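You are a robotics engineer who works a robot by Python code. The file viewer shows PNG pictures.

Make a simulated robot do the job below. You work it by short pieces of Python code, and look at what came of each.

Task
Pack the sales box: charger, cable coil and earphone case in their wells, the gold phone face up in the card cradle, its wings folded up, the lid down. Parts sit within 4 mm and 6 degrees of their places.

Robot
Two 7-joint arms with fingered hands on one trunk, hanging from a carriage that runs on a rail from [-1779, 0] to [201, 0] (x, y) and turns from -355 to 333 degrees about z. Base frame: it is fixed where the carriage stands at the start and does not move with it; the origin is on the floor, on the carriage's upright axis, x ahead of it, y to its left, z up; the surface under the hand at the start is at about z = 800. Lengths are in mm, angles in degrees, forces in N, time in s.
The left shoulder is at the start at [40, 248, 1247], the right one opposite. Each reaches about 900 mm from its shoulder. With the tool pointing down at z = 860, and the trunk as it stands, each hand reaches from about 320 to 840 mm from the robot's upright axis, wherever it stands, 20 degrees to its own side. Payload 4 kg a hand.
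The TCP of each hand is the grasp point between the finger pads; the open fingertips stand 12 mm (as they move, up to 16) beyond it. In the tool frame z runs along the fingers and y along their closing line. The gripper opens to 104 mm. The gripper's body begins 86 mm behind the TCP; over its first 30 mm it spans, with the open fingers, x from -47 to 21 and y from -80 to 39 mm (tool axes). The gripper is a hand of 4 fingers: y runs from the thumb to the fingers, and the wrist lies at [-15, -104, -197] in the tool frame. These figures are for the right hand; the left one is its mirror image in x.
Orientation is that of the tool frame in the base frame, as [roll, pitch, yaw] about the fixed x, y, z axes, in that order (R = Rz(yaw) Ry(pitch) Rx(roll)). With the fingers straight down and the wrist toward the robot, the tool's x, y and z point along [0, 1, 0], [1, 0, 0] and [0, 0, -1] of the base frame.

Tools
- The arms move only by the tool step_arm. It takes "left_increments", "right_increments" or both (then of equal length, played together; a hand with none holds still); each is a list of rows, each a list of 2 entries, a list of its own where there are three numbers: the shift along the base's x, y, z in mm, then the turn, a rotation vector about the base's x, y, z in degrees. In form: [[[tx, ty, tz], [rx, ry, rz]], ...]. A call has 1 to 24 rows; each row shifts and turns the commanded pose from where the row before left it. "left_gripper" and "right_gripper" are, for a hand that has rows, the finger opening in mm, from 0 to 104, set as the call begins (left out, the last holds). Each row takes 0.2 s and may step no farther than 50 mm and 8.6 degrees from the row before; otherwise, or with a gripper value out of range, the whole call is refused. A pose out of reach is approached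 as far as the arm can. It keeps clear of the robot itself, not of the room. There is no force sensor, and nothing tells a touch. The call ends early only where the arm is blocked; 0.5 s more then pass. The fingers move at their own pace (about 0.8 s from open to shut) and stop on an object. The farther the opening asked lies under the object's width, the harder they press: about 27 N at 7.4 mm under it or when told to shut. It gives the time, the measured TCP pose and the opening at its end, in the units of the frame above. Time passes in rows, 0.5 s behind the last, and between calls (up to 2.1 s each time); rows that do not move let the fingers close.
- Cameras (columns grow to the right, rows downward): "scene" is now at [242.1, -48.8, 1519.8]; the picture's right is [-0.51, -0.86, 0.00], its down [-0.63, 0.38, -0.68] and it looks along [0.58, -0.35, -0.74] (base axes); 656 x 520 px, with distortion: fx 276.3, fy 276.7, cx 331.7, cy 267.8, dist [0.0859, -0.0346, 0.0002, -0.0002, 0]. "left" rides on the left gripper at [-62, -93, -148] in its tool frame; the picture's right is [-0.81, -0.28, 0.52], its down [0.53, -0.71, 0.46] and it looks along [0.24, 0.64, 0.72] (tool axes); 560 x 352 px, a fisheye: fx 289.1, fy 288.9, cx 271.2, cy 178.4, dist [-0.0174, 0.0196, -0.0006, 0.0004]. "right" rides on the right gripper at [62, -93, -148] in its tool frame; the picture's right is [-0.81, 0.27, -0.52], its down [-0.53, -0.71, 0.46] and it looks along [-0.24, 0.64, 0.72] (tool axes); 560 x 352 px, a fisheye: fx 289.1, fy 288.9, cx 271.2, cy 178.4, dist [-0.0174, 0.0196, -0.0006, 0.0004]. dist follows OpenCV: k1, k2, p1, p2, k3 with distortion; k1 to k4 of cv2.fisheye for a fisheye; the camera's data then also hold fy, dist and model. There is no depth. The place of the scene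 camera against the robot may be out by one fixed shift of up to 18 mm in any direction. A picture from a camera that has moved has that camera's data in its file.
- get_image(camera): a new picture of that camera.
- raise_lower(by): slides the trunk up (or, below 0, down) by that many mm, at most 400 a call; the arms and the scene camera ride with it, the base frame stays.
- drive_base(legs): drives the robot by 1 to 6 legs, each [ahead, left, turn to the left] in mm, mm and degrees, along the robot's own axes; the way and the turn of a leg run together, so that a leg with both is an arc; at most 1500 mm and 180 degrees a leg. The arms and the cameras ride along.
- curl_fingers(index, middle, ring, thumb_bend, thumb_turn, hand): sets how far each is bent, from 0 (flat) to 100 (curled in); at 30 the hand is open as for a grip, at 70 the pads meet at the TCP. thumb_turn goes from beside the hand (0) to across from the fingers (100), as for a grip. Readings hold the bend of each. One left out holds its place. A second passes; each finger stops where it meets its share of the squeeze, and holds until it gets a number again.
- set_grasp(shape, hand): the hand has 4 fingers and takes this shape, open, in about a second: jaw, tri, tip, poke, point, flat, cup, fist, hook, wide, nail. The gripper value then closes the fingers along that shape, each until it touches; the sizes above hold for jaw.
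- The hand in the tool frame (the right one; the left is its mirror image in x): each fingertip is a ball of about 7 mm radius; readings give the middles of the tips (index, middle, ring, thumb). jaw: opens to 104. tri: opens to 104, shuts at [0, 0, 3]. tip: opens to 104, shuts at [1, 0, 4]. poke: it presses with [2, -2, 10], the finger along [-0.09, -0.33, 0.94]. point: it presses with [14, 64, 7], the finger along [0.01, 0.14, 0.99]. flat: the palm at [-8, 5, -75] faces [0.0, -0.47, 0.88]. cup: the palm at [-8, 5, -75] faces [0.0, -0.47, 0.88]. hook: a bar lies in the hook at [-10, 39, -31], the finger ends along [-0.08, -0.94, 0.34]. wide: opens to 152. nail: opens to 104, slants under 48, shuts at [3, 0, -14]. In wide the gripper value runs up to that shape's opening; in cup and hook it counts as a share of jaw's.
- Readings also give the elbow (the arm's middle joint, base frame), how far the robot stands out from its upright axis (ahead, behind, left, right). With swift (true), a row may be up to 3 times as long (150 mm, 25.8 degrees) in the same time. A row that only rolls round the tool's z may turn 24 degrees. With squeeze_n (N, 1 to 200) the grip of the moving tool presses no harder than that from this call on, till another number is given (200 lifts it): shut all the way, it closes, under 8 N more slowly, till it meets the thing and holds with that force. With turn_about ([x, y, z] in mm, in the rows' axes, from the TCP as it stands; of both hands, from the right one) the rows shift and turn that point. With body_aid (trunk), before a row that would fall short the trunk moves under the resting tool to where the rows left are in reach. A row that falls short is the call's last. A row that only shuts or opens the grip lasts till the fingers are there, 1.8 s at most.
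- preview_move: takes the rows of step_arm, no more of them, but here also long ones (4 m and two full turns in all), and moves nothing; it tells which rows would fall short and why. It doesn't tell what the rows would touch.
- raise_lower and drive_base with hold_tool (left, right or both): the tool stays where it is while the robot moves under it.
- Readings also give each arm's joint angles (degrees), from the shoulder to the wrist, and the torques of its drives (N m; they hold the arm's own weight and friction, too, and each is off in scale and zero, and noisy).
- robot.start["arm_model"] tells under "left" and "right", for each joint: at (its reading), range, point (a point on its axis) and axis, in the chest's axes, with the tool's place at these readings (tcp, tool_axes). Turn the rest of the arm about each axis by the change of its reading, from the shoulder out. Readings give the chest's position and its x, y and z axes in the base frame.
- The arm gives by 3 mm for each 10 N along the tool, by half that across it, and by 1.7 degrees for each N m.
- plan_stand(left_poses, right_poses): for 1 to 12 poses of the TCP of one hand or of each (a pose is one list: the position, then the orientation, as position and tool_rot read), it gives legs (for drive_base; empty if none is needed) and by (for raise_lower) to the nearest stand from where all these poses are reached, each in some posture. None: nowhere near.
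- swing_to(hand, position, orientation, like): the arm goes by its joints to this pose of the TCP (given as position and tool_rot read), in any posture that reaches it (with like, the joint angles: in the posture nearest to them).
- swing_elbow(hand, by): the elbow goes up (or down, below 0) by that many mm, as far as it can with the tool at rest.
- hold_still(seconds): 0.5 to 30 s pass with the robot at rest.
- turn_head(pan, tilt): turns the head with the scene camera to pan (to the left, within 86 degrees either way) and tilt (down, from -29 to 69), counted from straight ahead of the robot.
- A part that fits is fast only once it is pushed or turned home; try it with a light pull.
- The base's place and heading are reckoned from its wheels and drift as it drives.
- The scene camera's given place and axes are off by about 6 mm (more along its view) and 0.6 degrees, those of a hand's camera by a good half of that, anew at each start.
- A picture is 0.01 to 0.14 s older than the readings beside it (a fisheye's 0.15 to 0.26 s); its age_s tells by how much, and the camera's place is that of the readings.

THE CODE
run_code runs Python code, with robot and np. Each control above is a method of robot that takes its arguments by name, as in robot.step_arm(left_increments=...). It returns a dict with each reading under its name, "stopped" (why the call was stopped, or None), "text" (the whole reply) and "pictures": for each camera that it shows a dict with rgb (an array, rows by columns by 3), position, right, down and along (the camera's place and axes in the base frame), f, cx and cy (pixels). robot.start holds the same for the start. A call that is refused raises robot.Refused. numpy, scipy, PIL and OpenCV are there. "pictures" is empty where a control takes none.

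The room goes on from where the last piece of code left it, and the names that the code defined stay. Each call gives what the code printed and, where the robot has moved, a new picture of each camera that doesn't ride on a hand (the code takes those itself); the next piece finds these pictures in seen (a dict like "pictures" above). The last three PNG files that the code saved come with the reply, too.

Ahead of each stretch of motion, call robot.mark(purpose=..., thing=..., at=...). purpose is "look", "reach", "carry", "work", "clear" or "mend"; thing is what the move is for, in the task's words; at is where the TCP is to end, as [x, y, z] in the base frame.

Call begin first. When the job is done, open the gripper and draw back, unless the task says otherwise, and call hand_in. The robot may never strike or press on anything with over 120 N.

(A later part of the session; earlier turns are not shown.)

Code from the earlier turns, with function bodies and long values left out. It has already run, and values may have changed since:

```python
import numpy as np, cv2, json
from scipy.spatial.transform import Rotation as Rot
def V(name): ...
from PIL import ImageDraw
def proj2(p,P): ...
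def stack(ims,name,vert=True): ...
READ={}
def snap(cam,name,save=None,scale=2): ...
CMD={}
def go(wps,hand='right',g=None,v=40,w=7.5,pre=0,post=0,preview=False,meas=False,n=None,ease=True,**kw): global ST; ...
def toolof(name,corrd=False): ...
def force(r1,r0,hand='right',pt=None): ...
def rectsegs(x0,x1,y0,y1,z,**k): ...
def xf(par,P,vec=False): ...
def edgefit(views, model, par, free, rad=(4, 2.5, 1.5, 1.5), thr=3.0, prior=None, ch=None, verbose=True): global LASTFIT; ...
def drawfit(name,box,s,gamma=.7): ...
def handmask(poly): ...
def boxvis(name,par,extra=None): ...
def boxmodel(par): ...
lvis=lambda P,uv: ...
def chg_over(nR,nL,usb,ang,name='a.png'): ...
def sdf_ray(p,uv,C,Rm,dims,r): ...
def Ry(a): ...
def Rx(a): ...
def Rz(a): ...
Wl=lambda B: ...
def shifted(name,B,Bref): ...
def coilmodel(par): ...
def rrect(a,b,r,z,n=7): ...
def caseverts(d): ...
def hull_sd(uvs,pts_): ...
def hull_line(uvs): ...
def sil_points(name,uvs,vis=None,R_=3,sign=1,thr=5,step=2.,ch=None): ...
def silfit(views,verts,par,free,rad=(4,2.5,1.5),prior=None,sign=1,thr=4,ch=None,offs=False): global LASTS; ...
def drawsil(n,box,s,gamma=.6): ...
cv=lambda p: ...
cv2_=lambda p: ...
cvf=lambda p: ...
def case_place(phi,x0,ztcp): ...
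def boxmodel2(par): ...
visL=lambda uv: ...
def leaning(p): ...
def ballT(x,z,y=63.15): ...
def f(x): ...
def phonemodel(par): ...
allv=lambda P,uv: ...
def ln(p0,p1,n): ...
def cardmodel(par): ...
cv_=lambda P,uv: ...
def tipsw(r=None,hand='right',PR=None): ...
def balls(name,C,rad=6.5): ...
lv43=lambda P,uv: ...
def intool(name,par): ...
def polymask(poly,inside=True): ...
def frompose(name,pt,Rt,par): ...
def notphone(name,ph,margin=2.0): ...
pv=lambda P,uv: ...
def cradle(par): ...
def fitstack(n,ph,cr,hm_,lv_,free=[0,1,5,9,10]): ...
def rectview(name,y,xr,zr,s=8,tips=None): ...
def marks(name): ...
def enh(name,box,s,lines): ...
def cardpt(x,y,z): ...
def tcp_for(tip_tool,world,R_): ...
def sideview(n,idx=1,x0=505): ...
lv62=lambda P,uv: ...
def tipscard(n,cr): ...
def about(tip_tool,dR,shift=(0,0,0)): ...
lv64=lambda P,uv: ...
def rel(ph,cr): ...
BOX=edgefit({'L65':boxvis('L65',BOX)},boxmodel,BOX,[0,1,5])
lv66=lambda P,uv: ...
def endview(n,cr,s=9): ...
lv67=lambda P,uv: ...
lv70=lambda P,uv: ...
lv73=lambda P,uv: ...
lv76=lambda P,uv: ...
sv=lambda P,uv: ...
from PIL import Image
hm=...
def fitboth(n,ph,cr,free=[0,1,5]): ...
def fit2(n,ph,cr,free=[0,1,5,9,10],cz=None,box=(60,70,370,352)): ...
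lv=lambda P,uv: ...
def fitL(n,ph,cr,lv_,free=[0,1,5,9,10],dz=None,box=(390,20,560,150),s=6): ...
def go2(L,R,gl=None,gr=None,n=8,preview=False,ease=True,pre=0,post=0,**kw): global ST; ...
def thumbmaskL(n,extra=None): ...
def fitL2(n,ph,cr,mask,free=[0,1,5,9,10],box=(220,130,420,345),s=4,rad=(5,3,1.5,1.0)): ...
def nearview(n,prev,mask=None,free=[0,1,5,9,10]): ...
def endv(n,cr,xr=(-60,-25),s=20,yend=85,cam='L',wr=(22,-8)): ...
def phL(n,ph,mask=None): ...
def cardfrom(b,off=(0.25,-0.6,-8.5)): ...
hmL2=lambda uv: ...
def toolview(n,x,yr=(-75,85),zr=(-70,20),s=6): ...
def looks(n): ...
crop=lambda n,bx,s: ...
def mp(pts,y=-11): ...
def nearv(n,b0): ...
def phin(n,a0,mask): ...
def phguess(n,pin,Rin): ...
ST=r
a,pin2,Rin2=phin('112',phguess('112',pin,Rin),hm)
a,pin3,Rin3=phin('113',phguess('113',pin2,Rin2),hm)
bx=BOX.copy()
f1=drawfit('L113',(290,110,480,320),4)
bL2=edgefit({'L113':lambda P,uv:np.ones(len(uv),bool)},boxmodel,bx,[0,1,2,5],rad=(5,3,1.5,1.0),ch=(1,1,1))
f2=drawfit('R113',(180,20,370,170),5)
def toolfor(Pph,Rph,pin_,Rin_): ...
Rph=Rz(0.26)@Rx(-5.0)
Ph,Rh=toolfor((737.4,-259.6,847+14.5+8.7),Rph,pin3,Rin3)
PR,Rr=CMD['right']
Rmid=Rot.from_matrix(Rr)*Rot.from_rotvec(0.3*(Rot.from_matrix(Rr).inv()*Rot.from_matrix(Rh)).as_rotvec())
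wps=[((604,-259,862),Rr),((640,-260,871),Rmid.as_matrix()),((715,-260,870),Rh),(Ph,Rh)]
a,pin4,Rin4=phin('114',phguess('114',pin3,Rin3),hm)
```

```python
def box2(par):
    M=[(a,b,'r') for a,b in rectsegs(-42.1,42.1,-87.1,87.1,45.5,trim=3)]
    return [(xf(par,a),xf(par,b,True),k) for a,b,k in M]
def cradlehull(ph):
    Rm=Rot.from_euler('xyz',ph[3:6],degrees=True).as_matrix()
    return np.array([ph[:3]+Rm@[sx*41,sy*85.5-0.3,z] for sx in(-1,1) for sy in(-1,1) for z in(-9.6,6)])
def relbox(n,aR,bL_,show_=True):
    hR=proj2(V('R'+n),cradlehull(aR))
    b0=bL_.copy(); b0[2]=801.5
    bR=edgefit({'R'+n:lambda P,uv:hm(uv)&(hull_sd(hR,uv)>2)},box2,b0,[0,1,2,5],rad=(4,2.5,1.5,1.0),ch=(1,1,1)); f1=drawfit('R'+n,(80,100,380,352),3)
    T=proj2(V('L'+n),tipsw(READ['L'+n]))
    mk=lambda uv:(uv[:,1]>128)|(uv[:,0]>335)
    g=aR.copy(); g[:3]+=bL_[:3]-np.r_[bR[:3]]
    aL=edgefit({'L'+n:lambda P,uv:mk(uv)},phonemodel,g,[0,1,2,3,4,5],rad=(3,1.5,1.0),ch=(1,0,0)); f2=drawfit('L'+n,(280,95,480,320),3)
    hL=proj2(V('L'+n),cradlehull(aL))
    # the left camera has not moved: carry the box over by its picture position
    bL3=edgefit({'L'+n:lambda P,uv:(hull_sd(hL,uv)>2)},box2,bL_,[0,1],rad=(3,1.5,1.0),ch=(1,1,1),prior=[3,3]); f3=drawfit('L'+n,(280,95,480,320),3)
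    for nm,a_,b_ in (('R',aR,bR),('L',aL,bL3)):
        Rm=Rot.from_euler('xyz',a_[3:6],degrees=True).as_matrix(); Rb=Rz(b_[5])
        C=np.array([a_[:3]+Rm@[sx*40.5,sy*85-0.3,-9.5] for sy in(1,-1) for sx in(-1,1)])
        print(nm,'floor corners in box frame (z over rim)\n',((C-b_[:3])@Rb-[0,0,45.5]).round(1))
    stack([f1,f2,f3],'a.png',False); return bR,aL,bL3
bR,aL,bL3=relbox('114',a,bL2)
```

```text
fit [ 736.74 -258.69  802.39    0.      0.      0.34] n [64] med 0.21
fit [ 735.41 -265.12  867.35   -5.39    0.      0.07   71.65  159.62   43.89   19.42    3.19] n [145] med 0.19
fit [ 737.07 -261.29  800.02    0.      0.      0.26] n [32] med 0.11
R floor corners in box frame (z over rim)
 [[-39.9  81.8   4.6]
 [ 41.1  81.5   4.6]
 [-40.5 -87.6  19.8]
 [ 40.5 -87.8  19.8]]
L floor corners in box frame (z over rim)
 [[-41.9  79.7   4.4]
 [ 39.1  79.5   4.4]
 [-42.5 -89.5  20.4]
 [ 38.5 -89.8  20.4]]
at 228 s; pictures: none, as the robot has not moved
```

View /workdir/runs/start0/a.png

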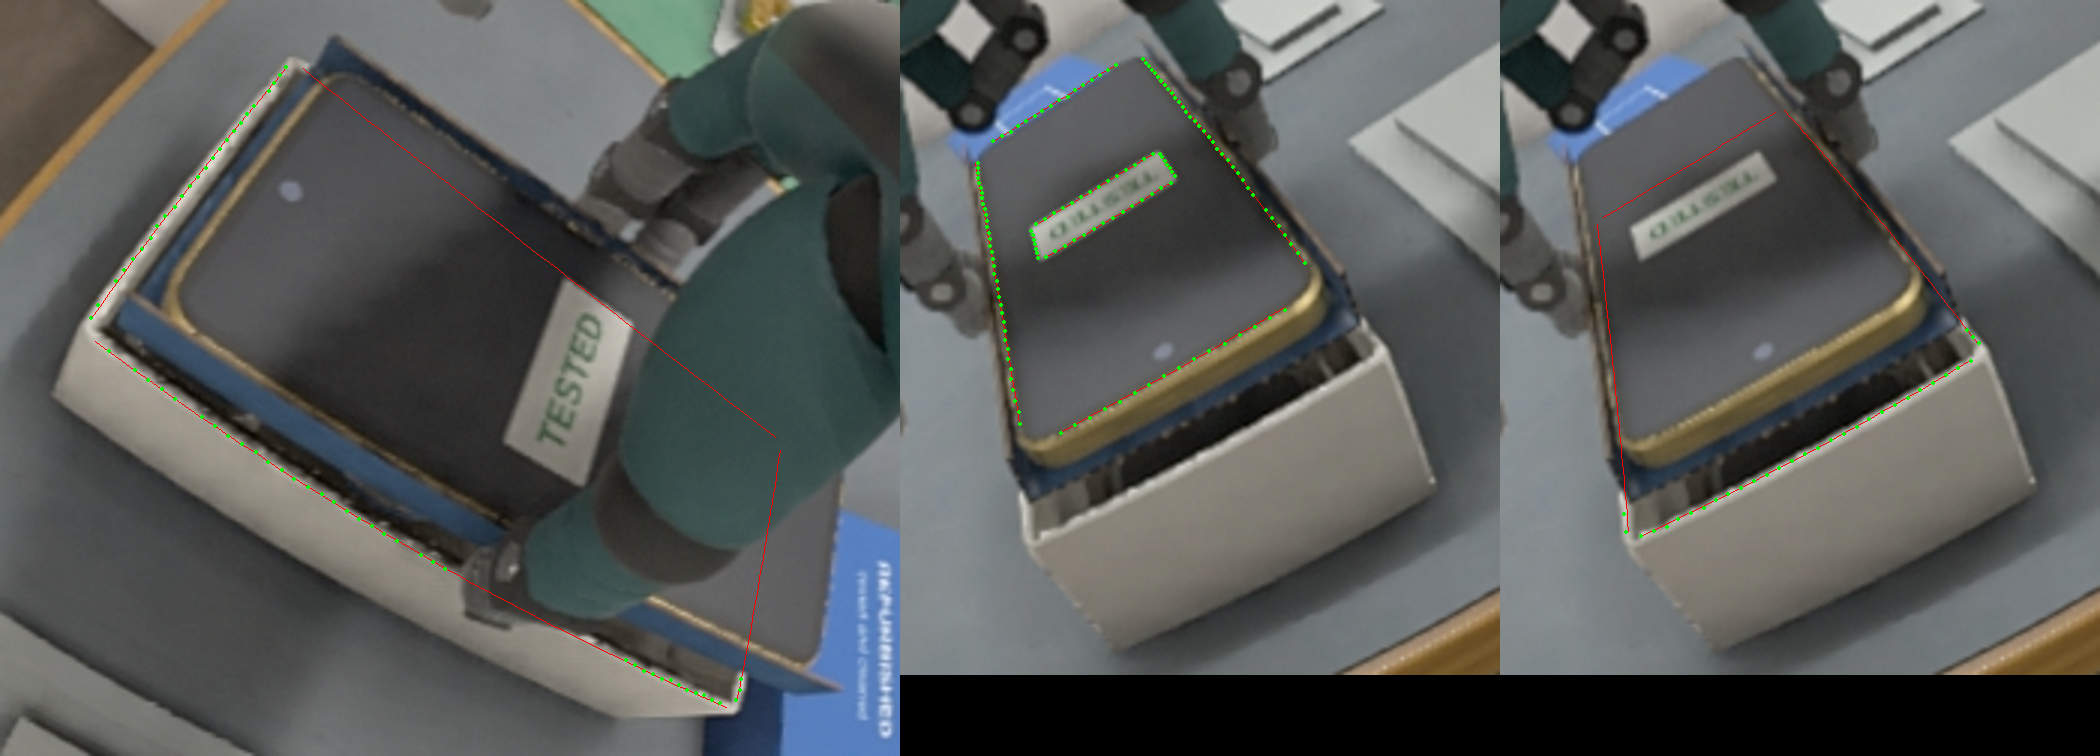

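```python
def planeview(name,O,ex,ey,ur,vr,s=12,marks=(),g=.55):
    p=V(name); U,W=np.meshgrid(np.arange(ur[0],ur[1],1/s),np.arange(vr[0],vr[1],-1/s)); P=O+U.reshape(-1,1)*ex+W.reshape(-1,1)*ey
    uv=proj2(p,P).astype(np.float32).reshape(*U.shape,2); im=cv2.remap(p['rgb'],uv[...,0],uv[...,1],cv2.INTER_CUBIC); im=Image.fromarray((255*(im/255.)**g).astype(np.uint8)); d=ImageDraw.Draw(im)
    for u in range(int(np.ceil(ur[0]/5))*5,int(ur[1]),5):
        d.text(((u-ur[0])*s-6,2),str(u),fill=(255,255,0))
        for w in range(int(np.floor(vr[0]/5))*5,int(vr[1]),-5): x=(u-ur[0])*s;y=(vr[0]-w)*s; d.ellipse([x-1,y-1,x+1,y+1],fill=(255,0,0))
    for w in range(int(np.floor(vr[0]/5))*5,int(vr[1]),-5): d.text((2,(vr[0]-w)*s-5),str(w),fill=(255,255,0))
    for u in marks: d.line([(u-ur[0])*s,0,(u-ur[0])*s,im.height],fill=(0,255,0))
    return im
def ends(n,bL_,bR_,yend=82,zr=4.5):
    Rb=Rz(bL_[5]); O=bL_[:3]+[0,0,45.5]
    i1=planeview('L'+n,O+Rb@[0,yend,0],Rb[:,0],np.array([0,0,1.]),(-50,50),(25,-12),14,(-41.2,41.2))
    i2=planeview('L'+n,O,Rb[:,0],Rb[:,1]*-1,(-50,50),(-65,-95),14,(-41.2,41.2))
    stack([i1,i2],'b.png',True)
    Rb=Rz(bR_[5]); O=bR_[:3]+[0,0,45.5]
    i3=planeview('R'+n,O+[0,0,zr],Rb[:,0],Rb[:,1],(-52,52),(98,70),14,(-41.2,41.2))
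    i4=planeview('R'+n,O,Rb[:,0],Rb[:,1],(-52,52),(98,70),14,(-41.2,41.2))
    stack([i3,i4],'c.png',True)
ends('114',bL3,bR)
```

```text
at 228 s; pictures: b.png, c.png
```

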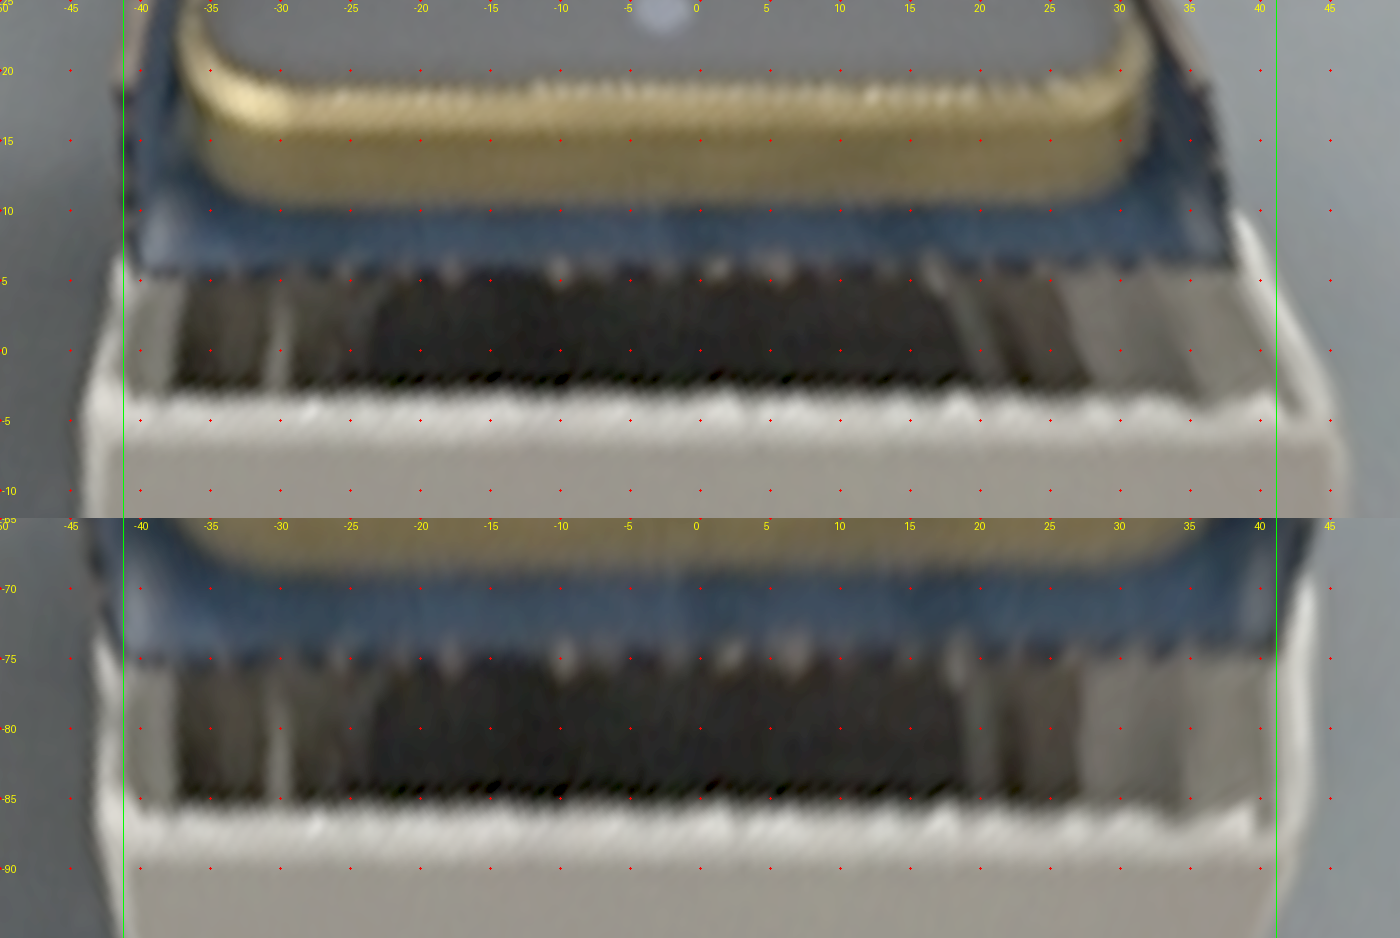

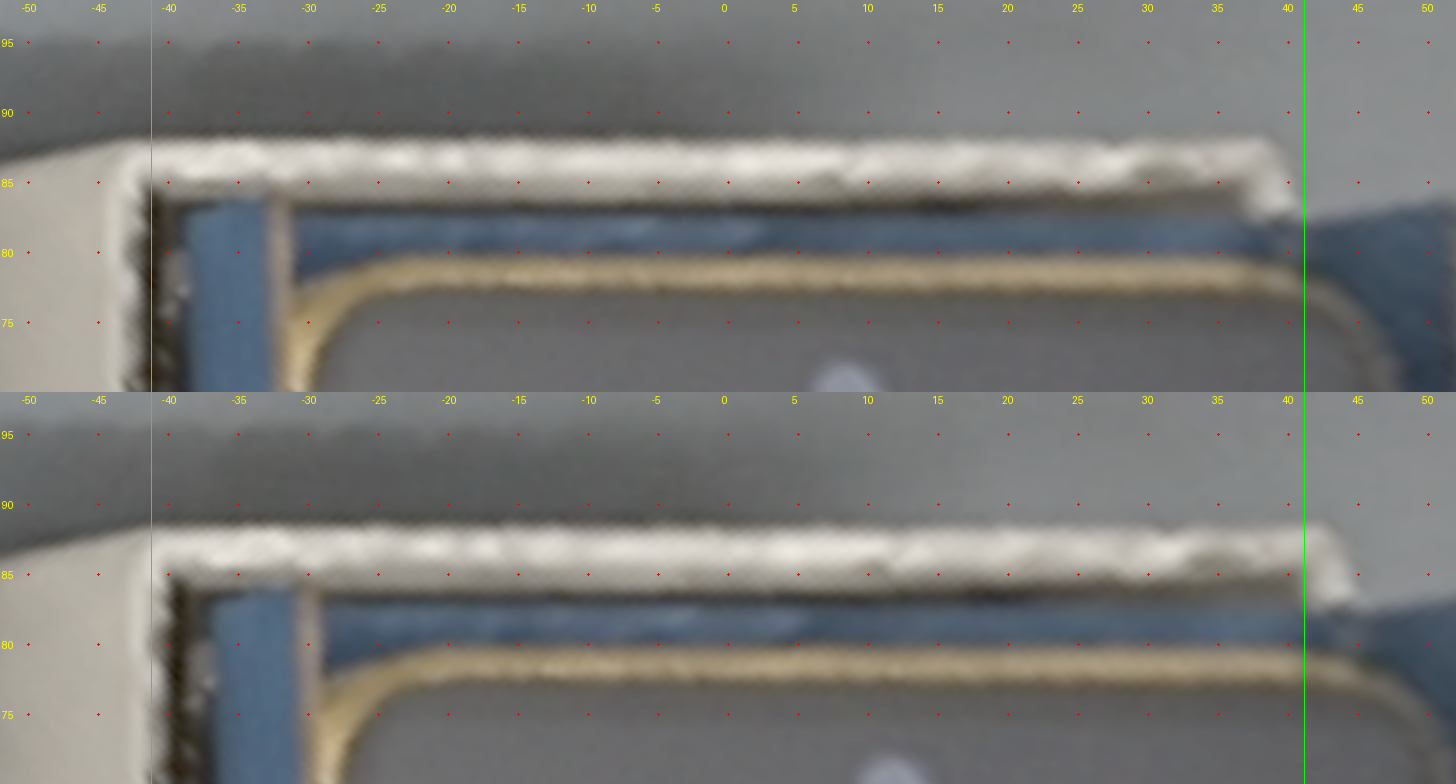

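```python
Pn,Rn_=about(pin4,Rz(0.2),[1.3,1.7,-4.5])
r=go([(Pn,Rn_)],v=3,w=2)
snap('right','R115'); snap('left','L115')
a,pin5,Rin5=phin('115',phguess('115',pin4,Rin4),hm)
bR,aL,bL3=relbox('115',a,bL2); ends('115',bL3,bR,yend=84,zr=1.5)
```

```text
t 229.7 stopped None P [740.1, -258.5, 861.1] R [177.9, 7.0, 90.9] open 78.2 
 tips [[8.3, 44.7, 4.0], [-9.4, 43.4, 3.8], [-24.8, -4.3, -65.2], [0.0, -45.9, 2.8]] bend [41.0, 42.0, 100.0, 39.0, 99.0] 
 q [11.6, 34.3, -27.9, 105.2, 10.1, -67.1, 31.5] tq [10.9, 4.44, 6.25, 7.77, -0.51, 0.79, 0.01] elbow [320.2, -416.9, 1030.0] chest [198.3, 0.2, 1296.6]
fit [ 737.52 -259.29  865.41   -5.18    0.08    0.69   71.65  159.62   43.89   19.42    3.19] n [97] med 0.1
 phone in tool [-0.17 -1.95 -4.8 ] [ 1.87  2.24 -0.31]
fit [ 727.11 -234.28  824.89    0.      0.      0.49] n [37] med 0.1
fit [ 737.56 -258.05  863.09   -6.29    0.21    0.02   71.65  159.62   43.89   19.42    3.19] n [82] med 0.18
fit [ 737.41 -261.23  800.02    0.      0.      0.26] n [0] med 0.0
R floor corners in box frame (z over rim)
 [[ -30.6   58.3  -22. ]
 [  50.4   58.5  -22.1]
 [ -30.  -111.    -6.7]
 [  51.  -110.8   -6.8]]
L floor corners in box frame (z over rim)
 [[-40.1  86.5  -1. ]
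 [ 40.9  86.2  -1.3]
 [-40.7 -82.5  17.6]
 [ 40.3 -82.8  17.3]]
at 230 s; pictures: scene, b.png, c.png
```

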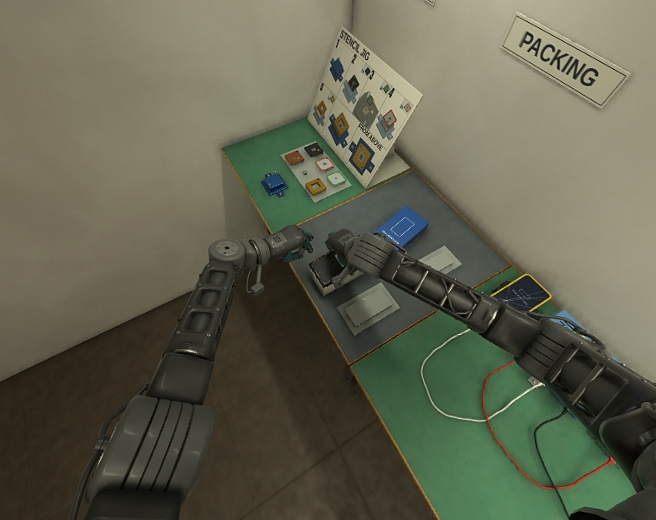

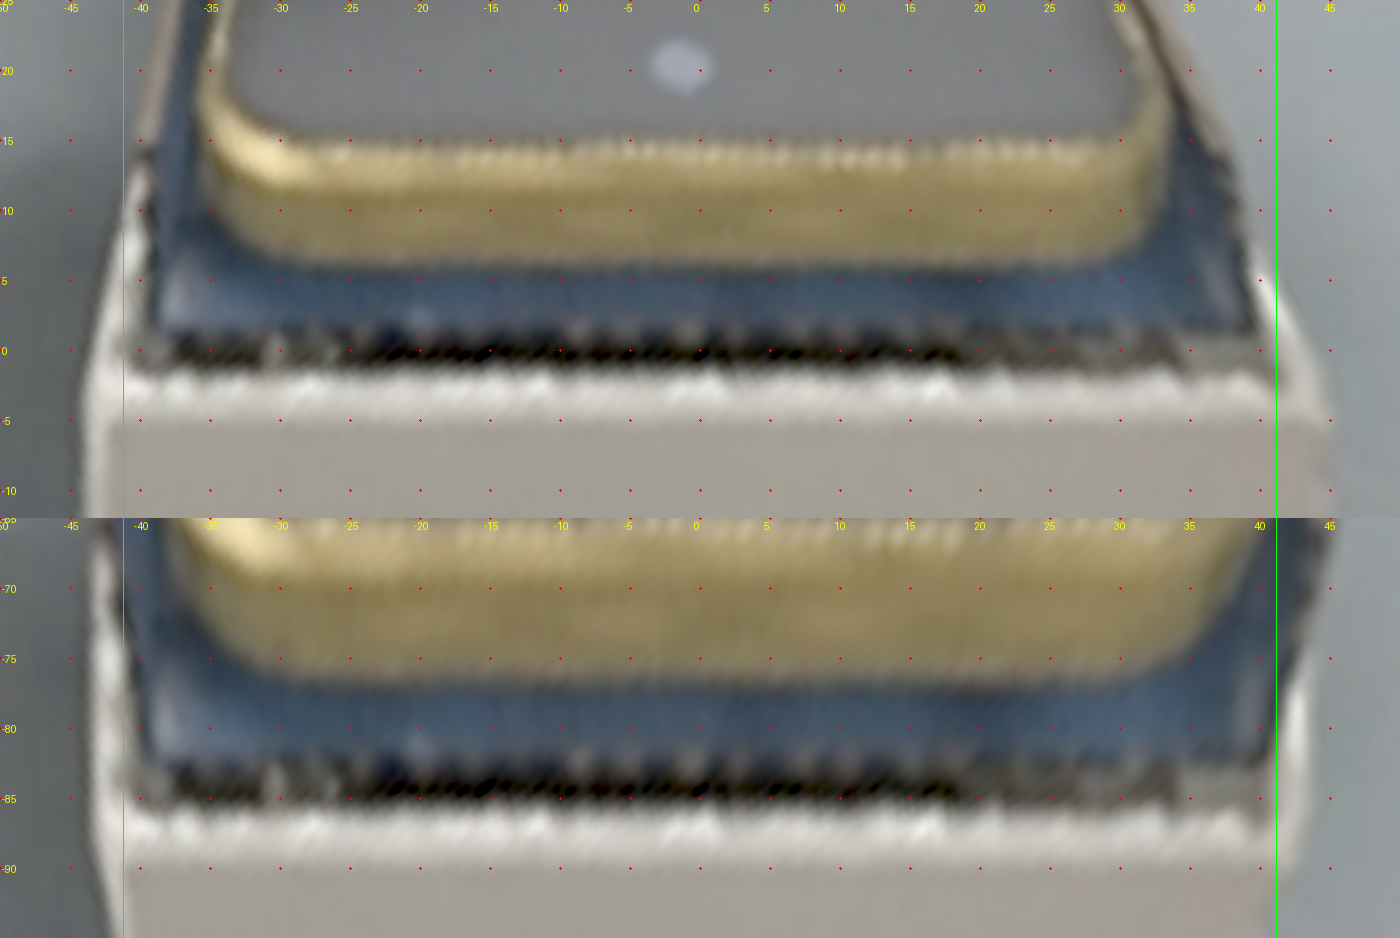

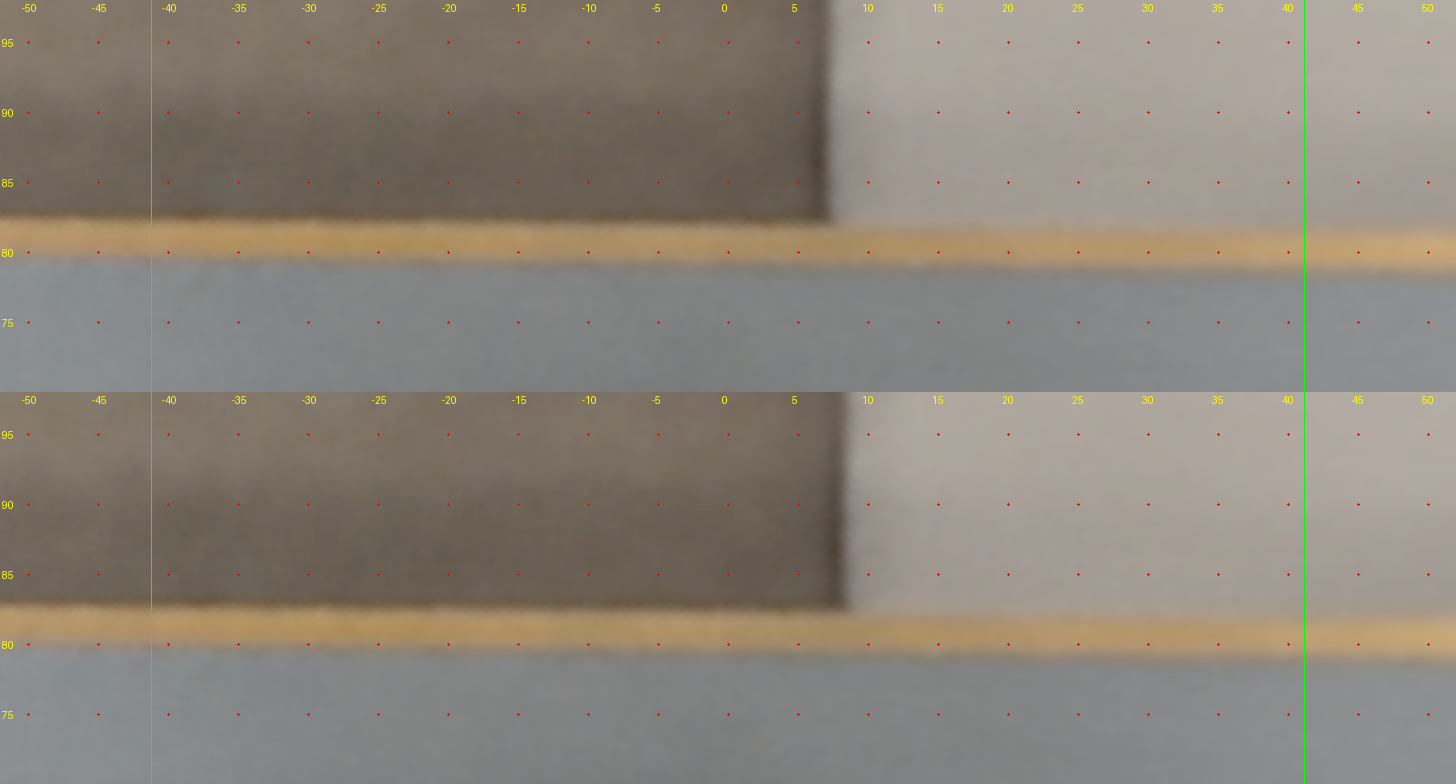

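```python
def boxR(n,aR,b0):
    hR=proj2(V('R'+n),cradlehull(aR))
    return edgefit({'R'+n:lambda P,uv:hm(uv)&(hull_sd(hR,uv)>0.5)},box2,b0,[0,1,5],rad=(3,2,1.5,1.0),ch=(1,1,1),prior=[3,3,1])
bR=boxR('115',a,np.array([737.3,-259,801.8,0,0,0.4])); drawfit('R115',(80,100,380,352),4).save('a.png'); ends('115',bL3,bR,yend=84,zr=1.2)
```

```text
fit [ 736.13 -258.97  801.8     0.      0.      0.47] n [64] med 0.19
at 230 s; pictures: a.png, b.png, c.png
```

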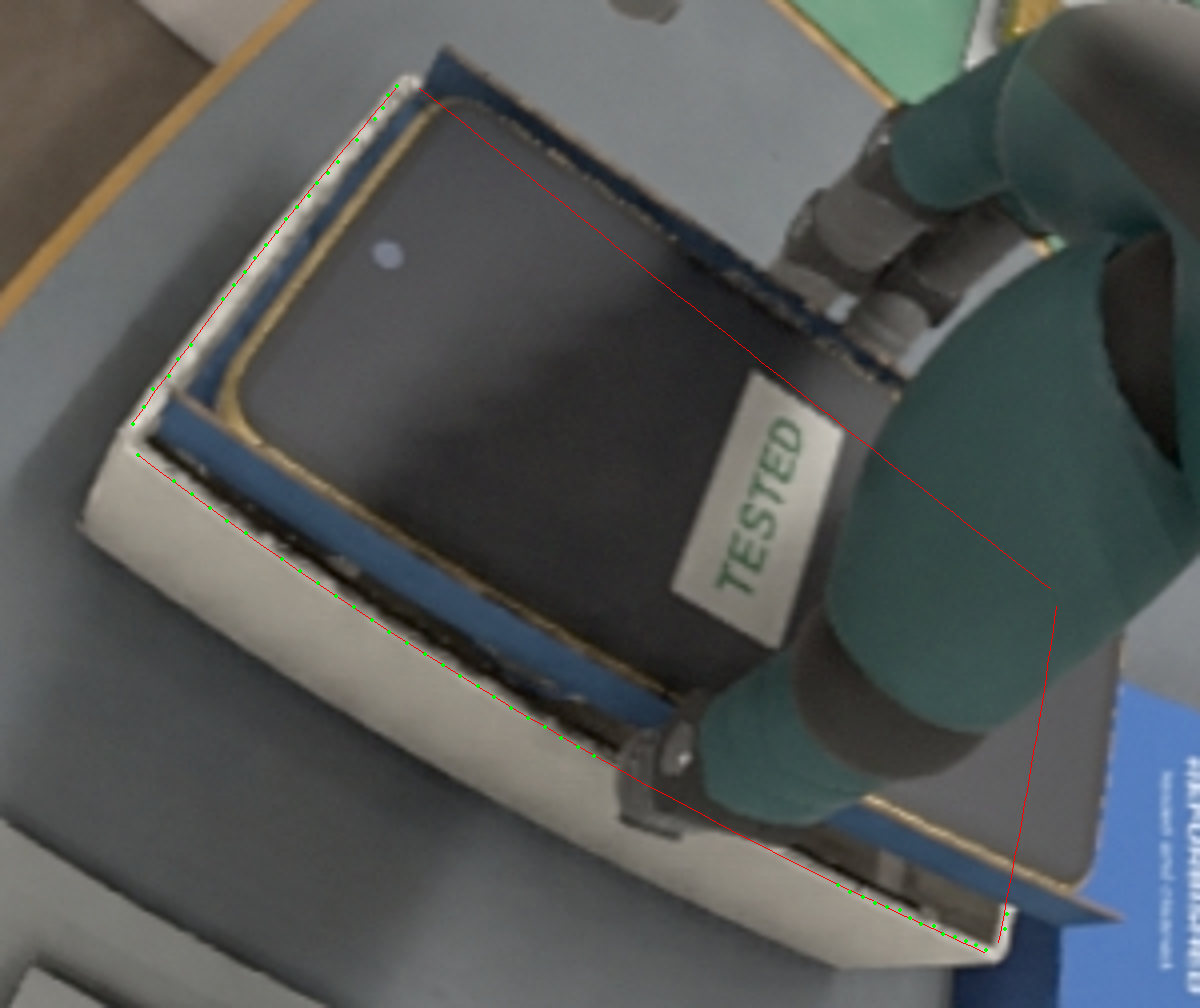

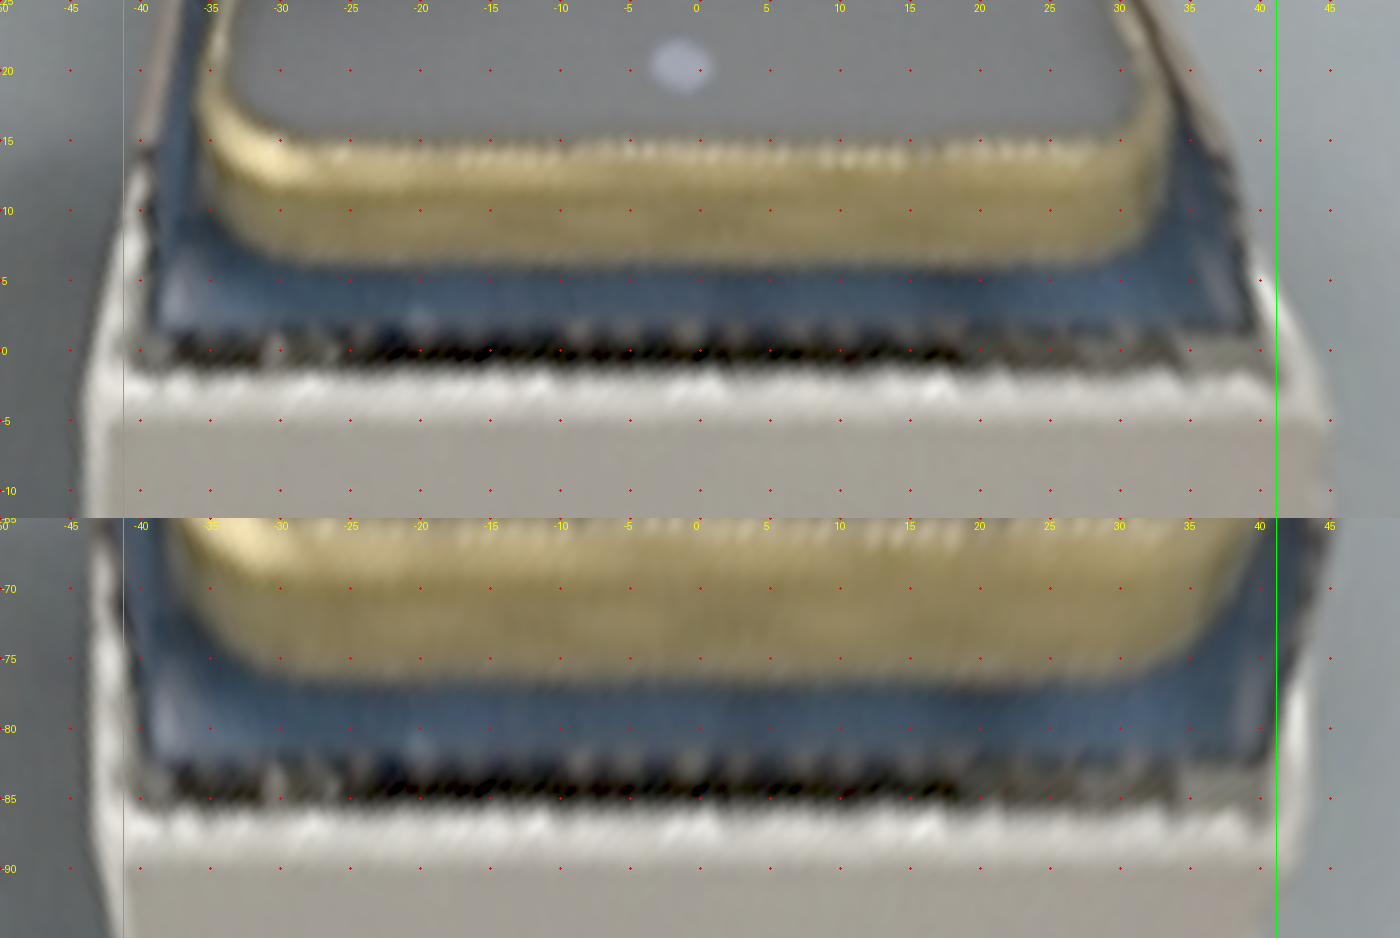

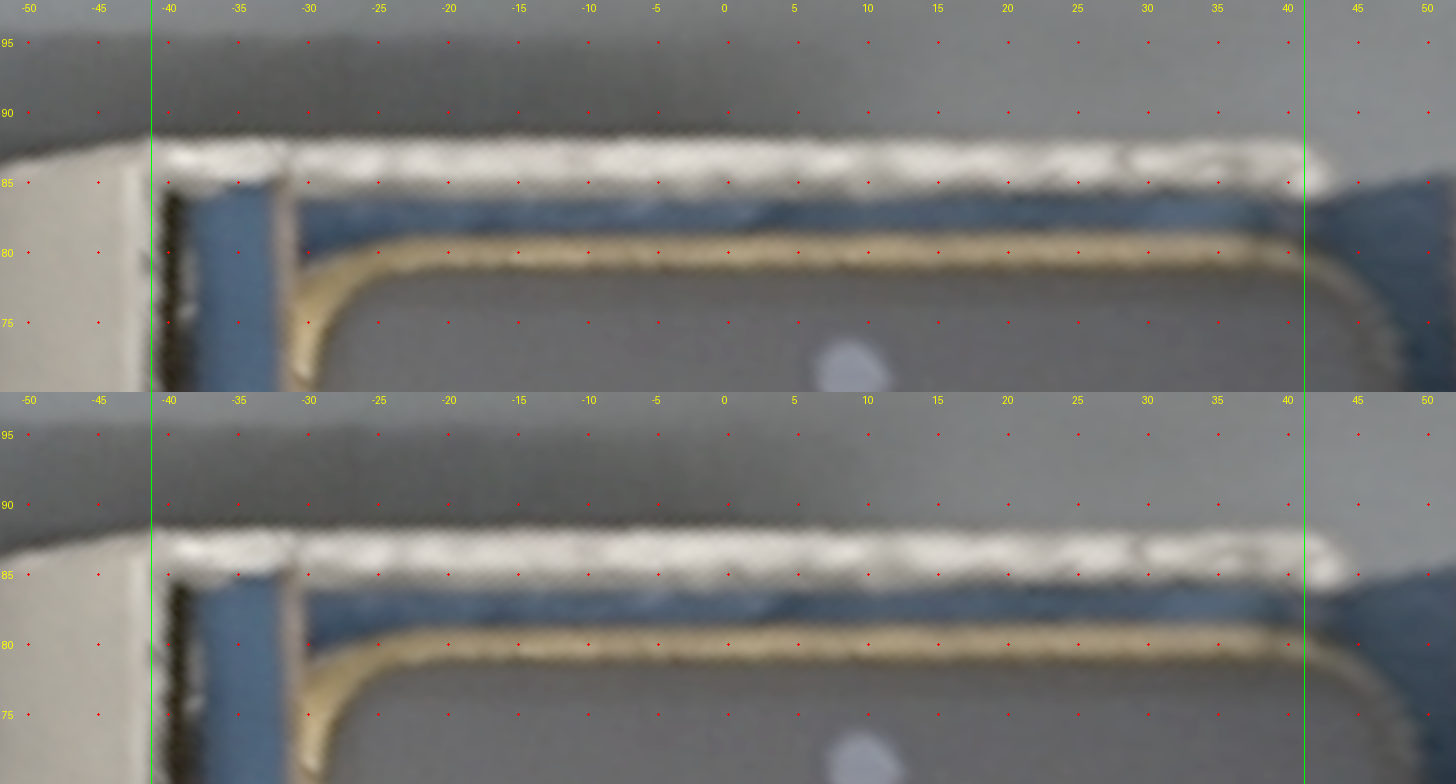

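```python
rb=ST
P1,R1=about((0,0,4),Rx(-0.6),[0,0.1,-2.3]); P2,R2=about((0,0,4),Rx(-1.2),[0,1.0,-3.3])
r=go([(P1,R1),(P2,R2)],v=1.6,w=1)
print(force(r,rb)[0])
snap('right','R116'); snap('left','L116','a.png')
a,pin6,Rin6=phin('116',phguess('116',pin5,Rin5),hm)
bR=boxR('116',a,bR); ends('116',bL3,bR,yend=85,zr=-3)
```

```text
t 230.8 stopped None P [740.1, -257.8, 859.2] R [177.8, 8.0, 91.0] open 78.2 
 tips [[8.3, 44.7, 4.0], [-9.4, 43.4, 3.8], [-24.8, -4.3, -65.2], [0.0, -45.9, 2.8]] bend [41.0, 42.0, 100.0, 39.0, 99.0] 
 q [11.8, 33.9, -28.5, 105.0, 8.8, -67.6, 31.6] tq [10.72, 4.44, 6.09, 8.25, -0.59, 0.63, 0.06] elbow [319.5, -418.3, 1031.9] chest [198.3, 0.1, 1296.6]
[ 1.49  0.16 -1.33]
fit [ 736.75 -257.91  863.03   -6.24    0.14    0.75   71.65  159.62   43.89   19.42    3.19] n [94] med 0.1
 phone in tool [-0.12 -2.   -4.85] [ 1.91  2.19 -0.31]
fit [ 735.68 -257.8   801.8     0.      0.      0.44] n [60] med 0.22
at 231 s; pictures: scene, a.png, b.png, c.png
```

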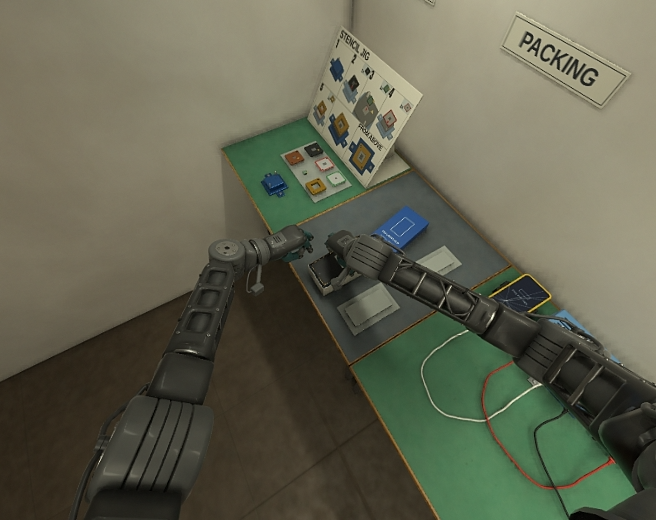

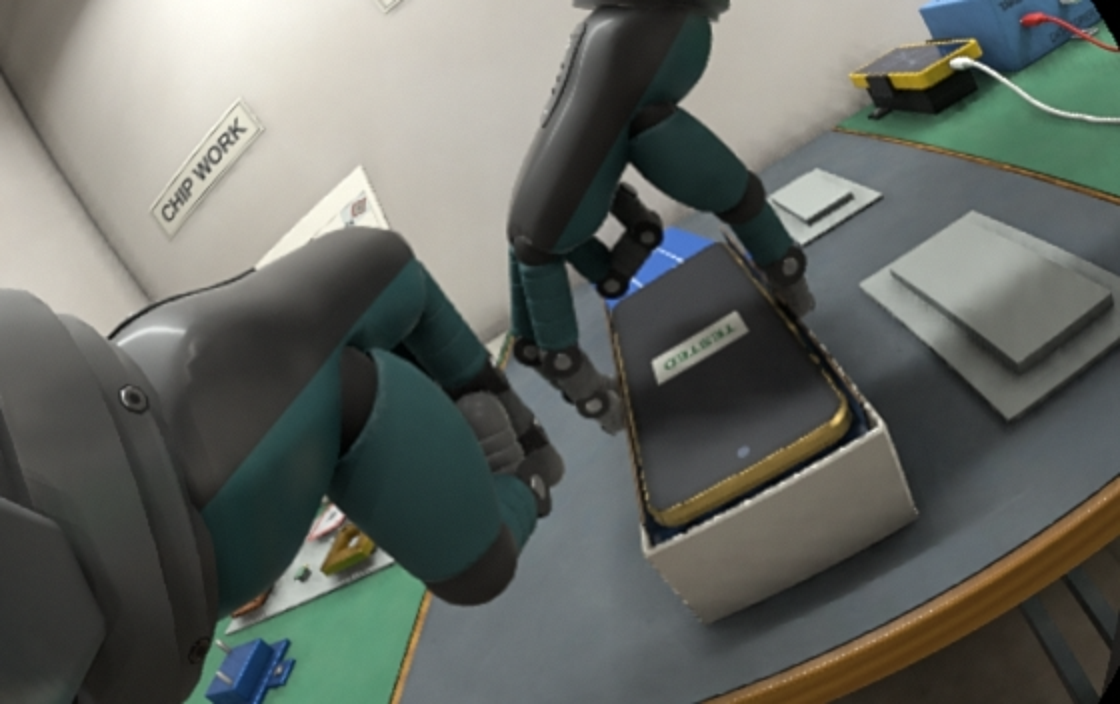

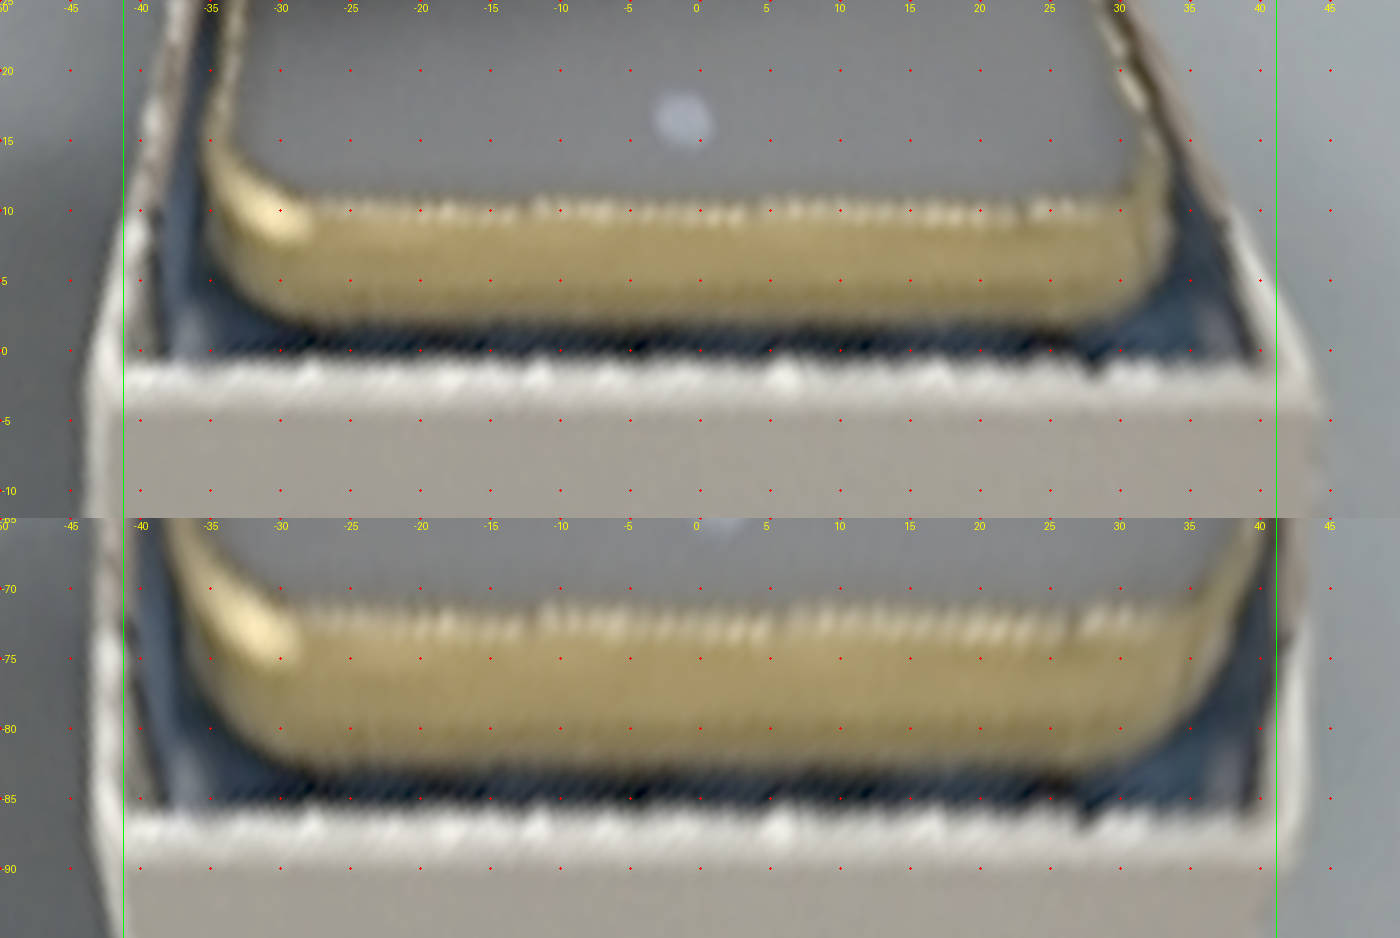

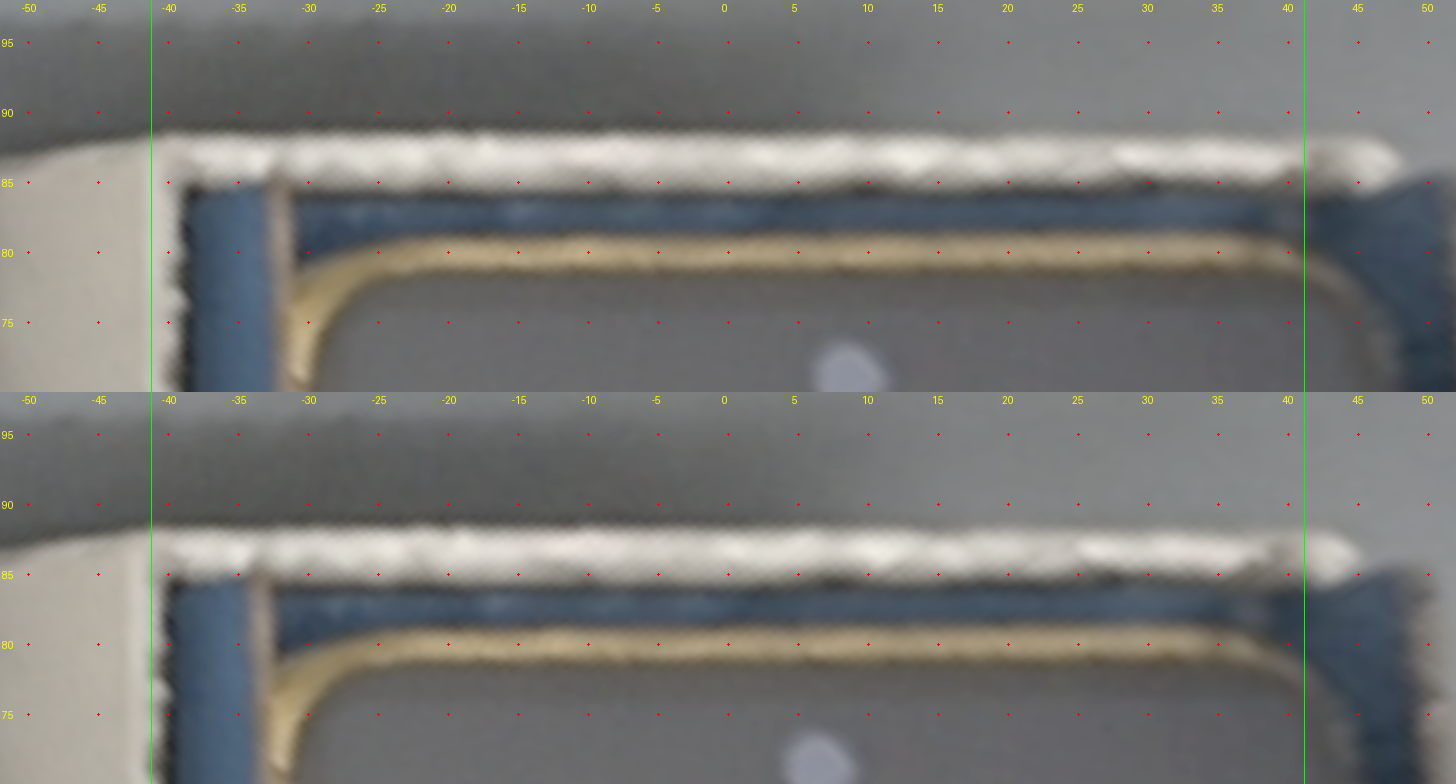

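```python
Rm=Rot.from_euler('xyz',a[3:6],degrees=True).as_matrix()
O=a[:3]+Rm@[-39.2,0,-8.7]
i1=planeview('R116',O,Rm[:,1],Rm[:,2],(70,95),(20,-15),16); i2=planeview('R116',O,Rm[:,1],Rm[:,2],(-100,-65),(20,-25),16)
Rb=Rz(bR[5]); Ob=bR[:3]+[0,0,45.5]
i3=planeview('R116',Ob,Rb[:,0],Rb[:,1],(-50,-20),(-70,-100),16)
stack([i1,i2,i3],'a.png',False); print(((a[:3]+Rm@[0,0,-9.5]-Ob)@Rb))
```

```text
[ 1.05 -1.15  6.28]
at 231 s; pictures: a.png
```

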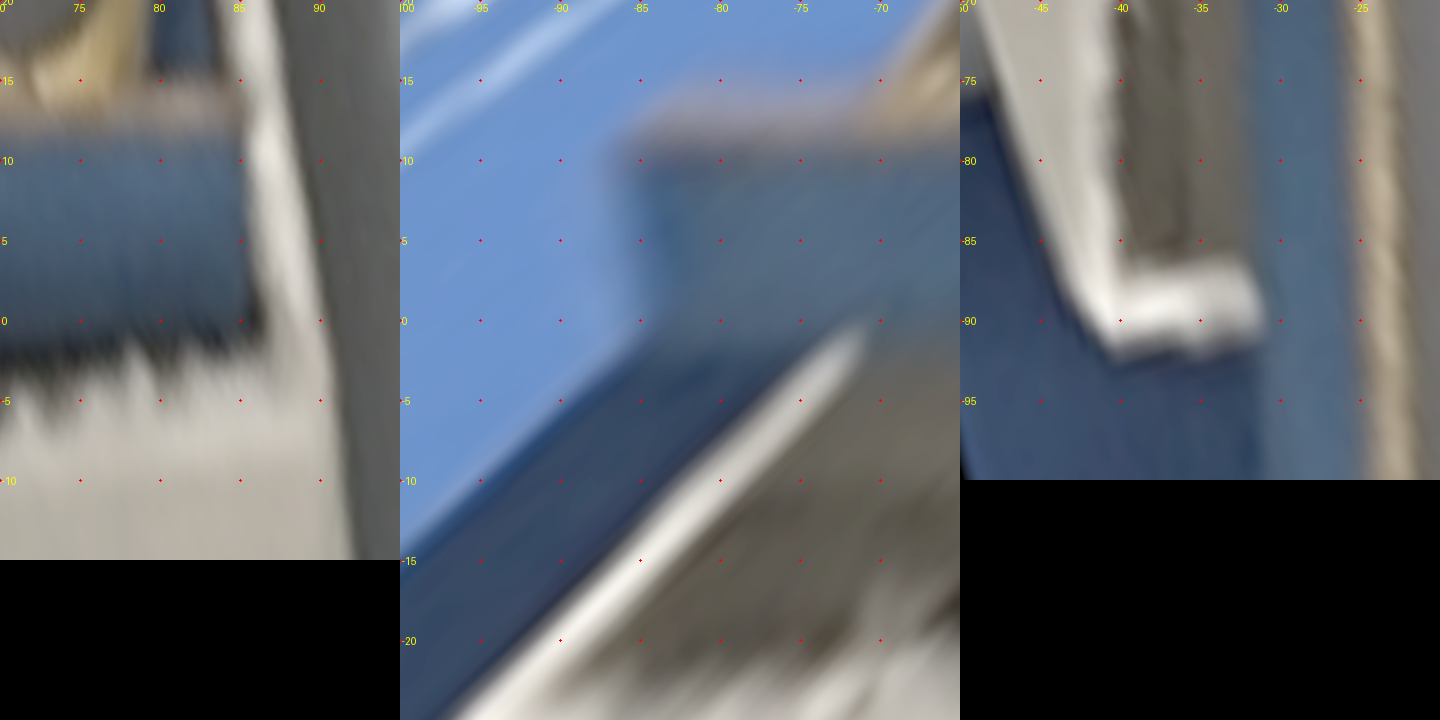

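```python
P1,R1=about((0,0,4),np.eye(3),[-0.3,1.9,-0.9])
r=go([(P1,R1)],v=1.2,w=1)
print(force(r,rb)[0])
snap('right','R117'); snap('left','L117')
a,pin7,Rin7=phin('117',phguess('117',pin6,Rin6),hm)
bR=boxR('117',a,bR); ends('117',bL3,bR,yend=85,zr=-4)
Rm=Rot.from_euler('xyz',a[3:6],degrees=True).as_matrix(); Rb=Rz(bR[5]); Ob=bR[:3]+[0,0,45.5]; print(((a[:3]+Rm@[0,0.3,-9.5]-Ob)@Rb))
```

```text
t 231.7 stopped None P [739.9, -256.7, 857.6] R [177.8, 8.1, 90.9] open 78.2 
 tips [[8.3, 44.7, 4.0], [-8.8, 43.1, 4.4], [-24.8, -4.3, -65.2], [0.0, -45.9, 2.8]] bend [41.0, 42.0, 100.0, 39.0, 99.0] 
 q [11.7, 33.8, -28.6, 105.0, 8.5, -67.6, 31.7] tq [10.94, 3.88, 5.62, 8.03, -0.42, 0.8, 0.09] elbow [318.6, -417.1, 1028.8] chest [198.2, -0.1, 1296.6]
[ 0.42 -0.75 -0.13]
fit [ 736.37 -257.41  861.58   -6.3     0.18    0.56   71.65  159.62   43.89   19.42    3.19] n [95] med 0.11
 phone in tool [-0.17 -1.99 -4.82] [ 1.94  2.17 -0.41]
fit [ 735.6  -258.97  801.8     0.      0.      0.42] n [56] med 0.19
[0.75 0.81 4.8 ]
at 232 s; pictures: scene, b.png, c.png
```

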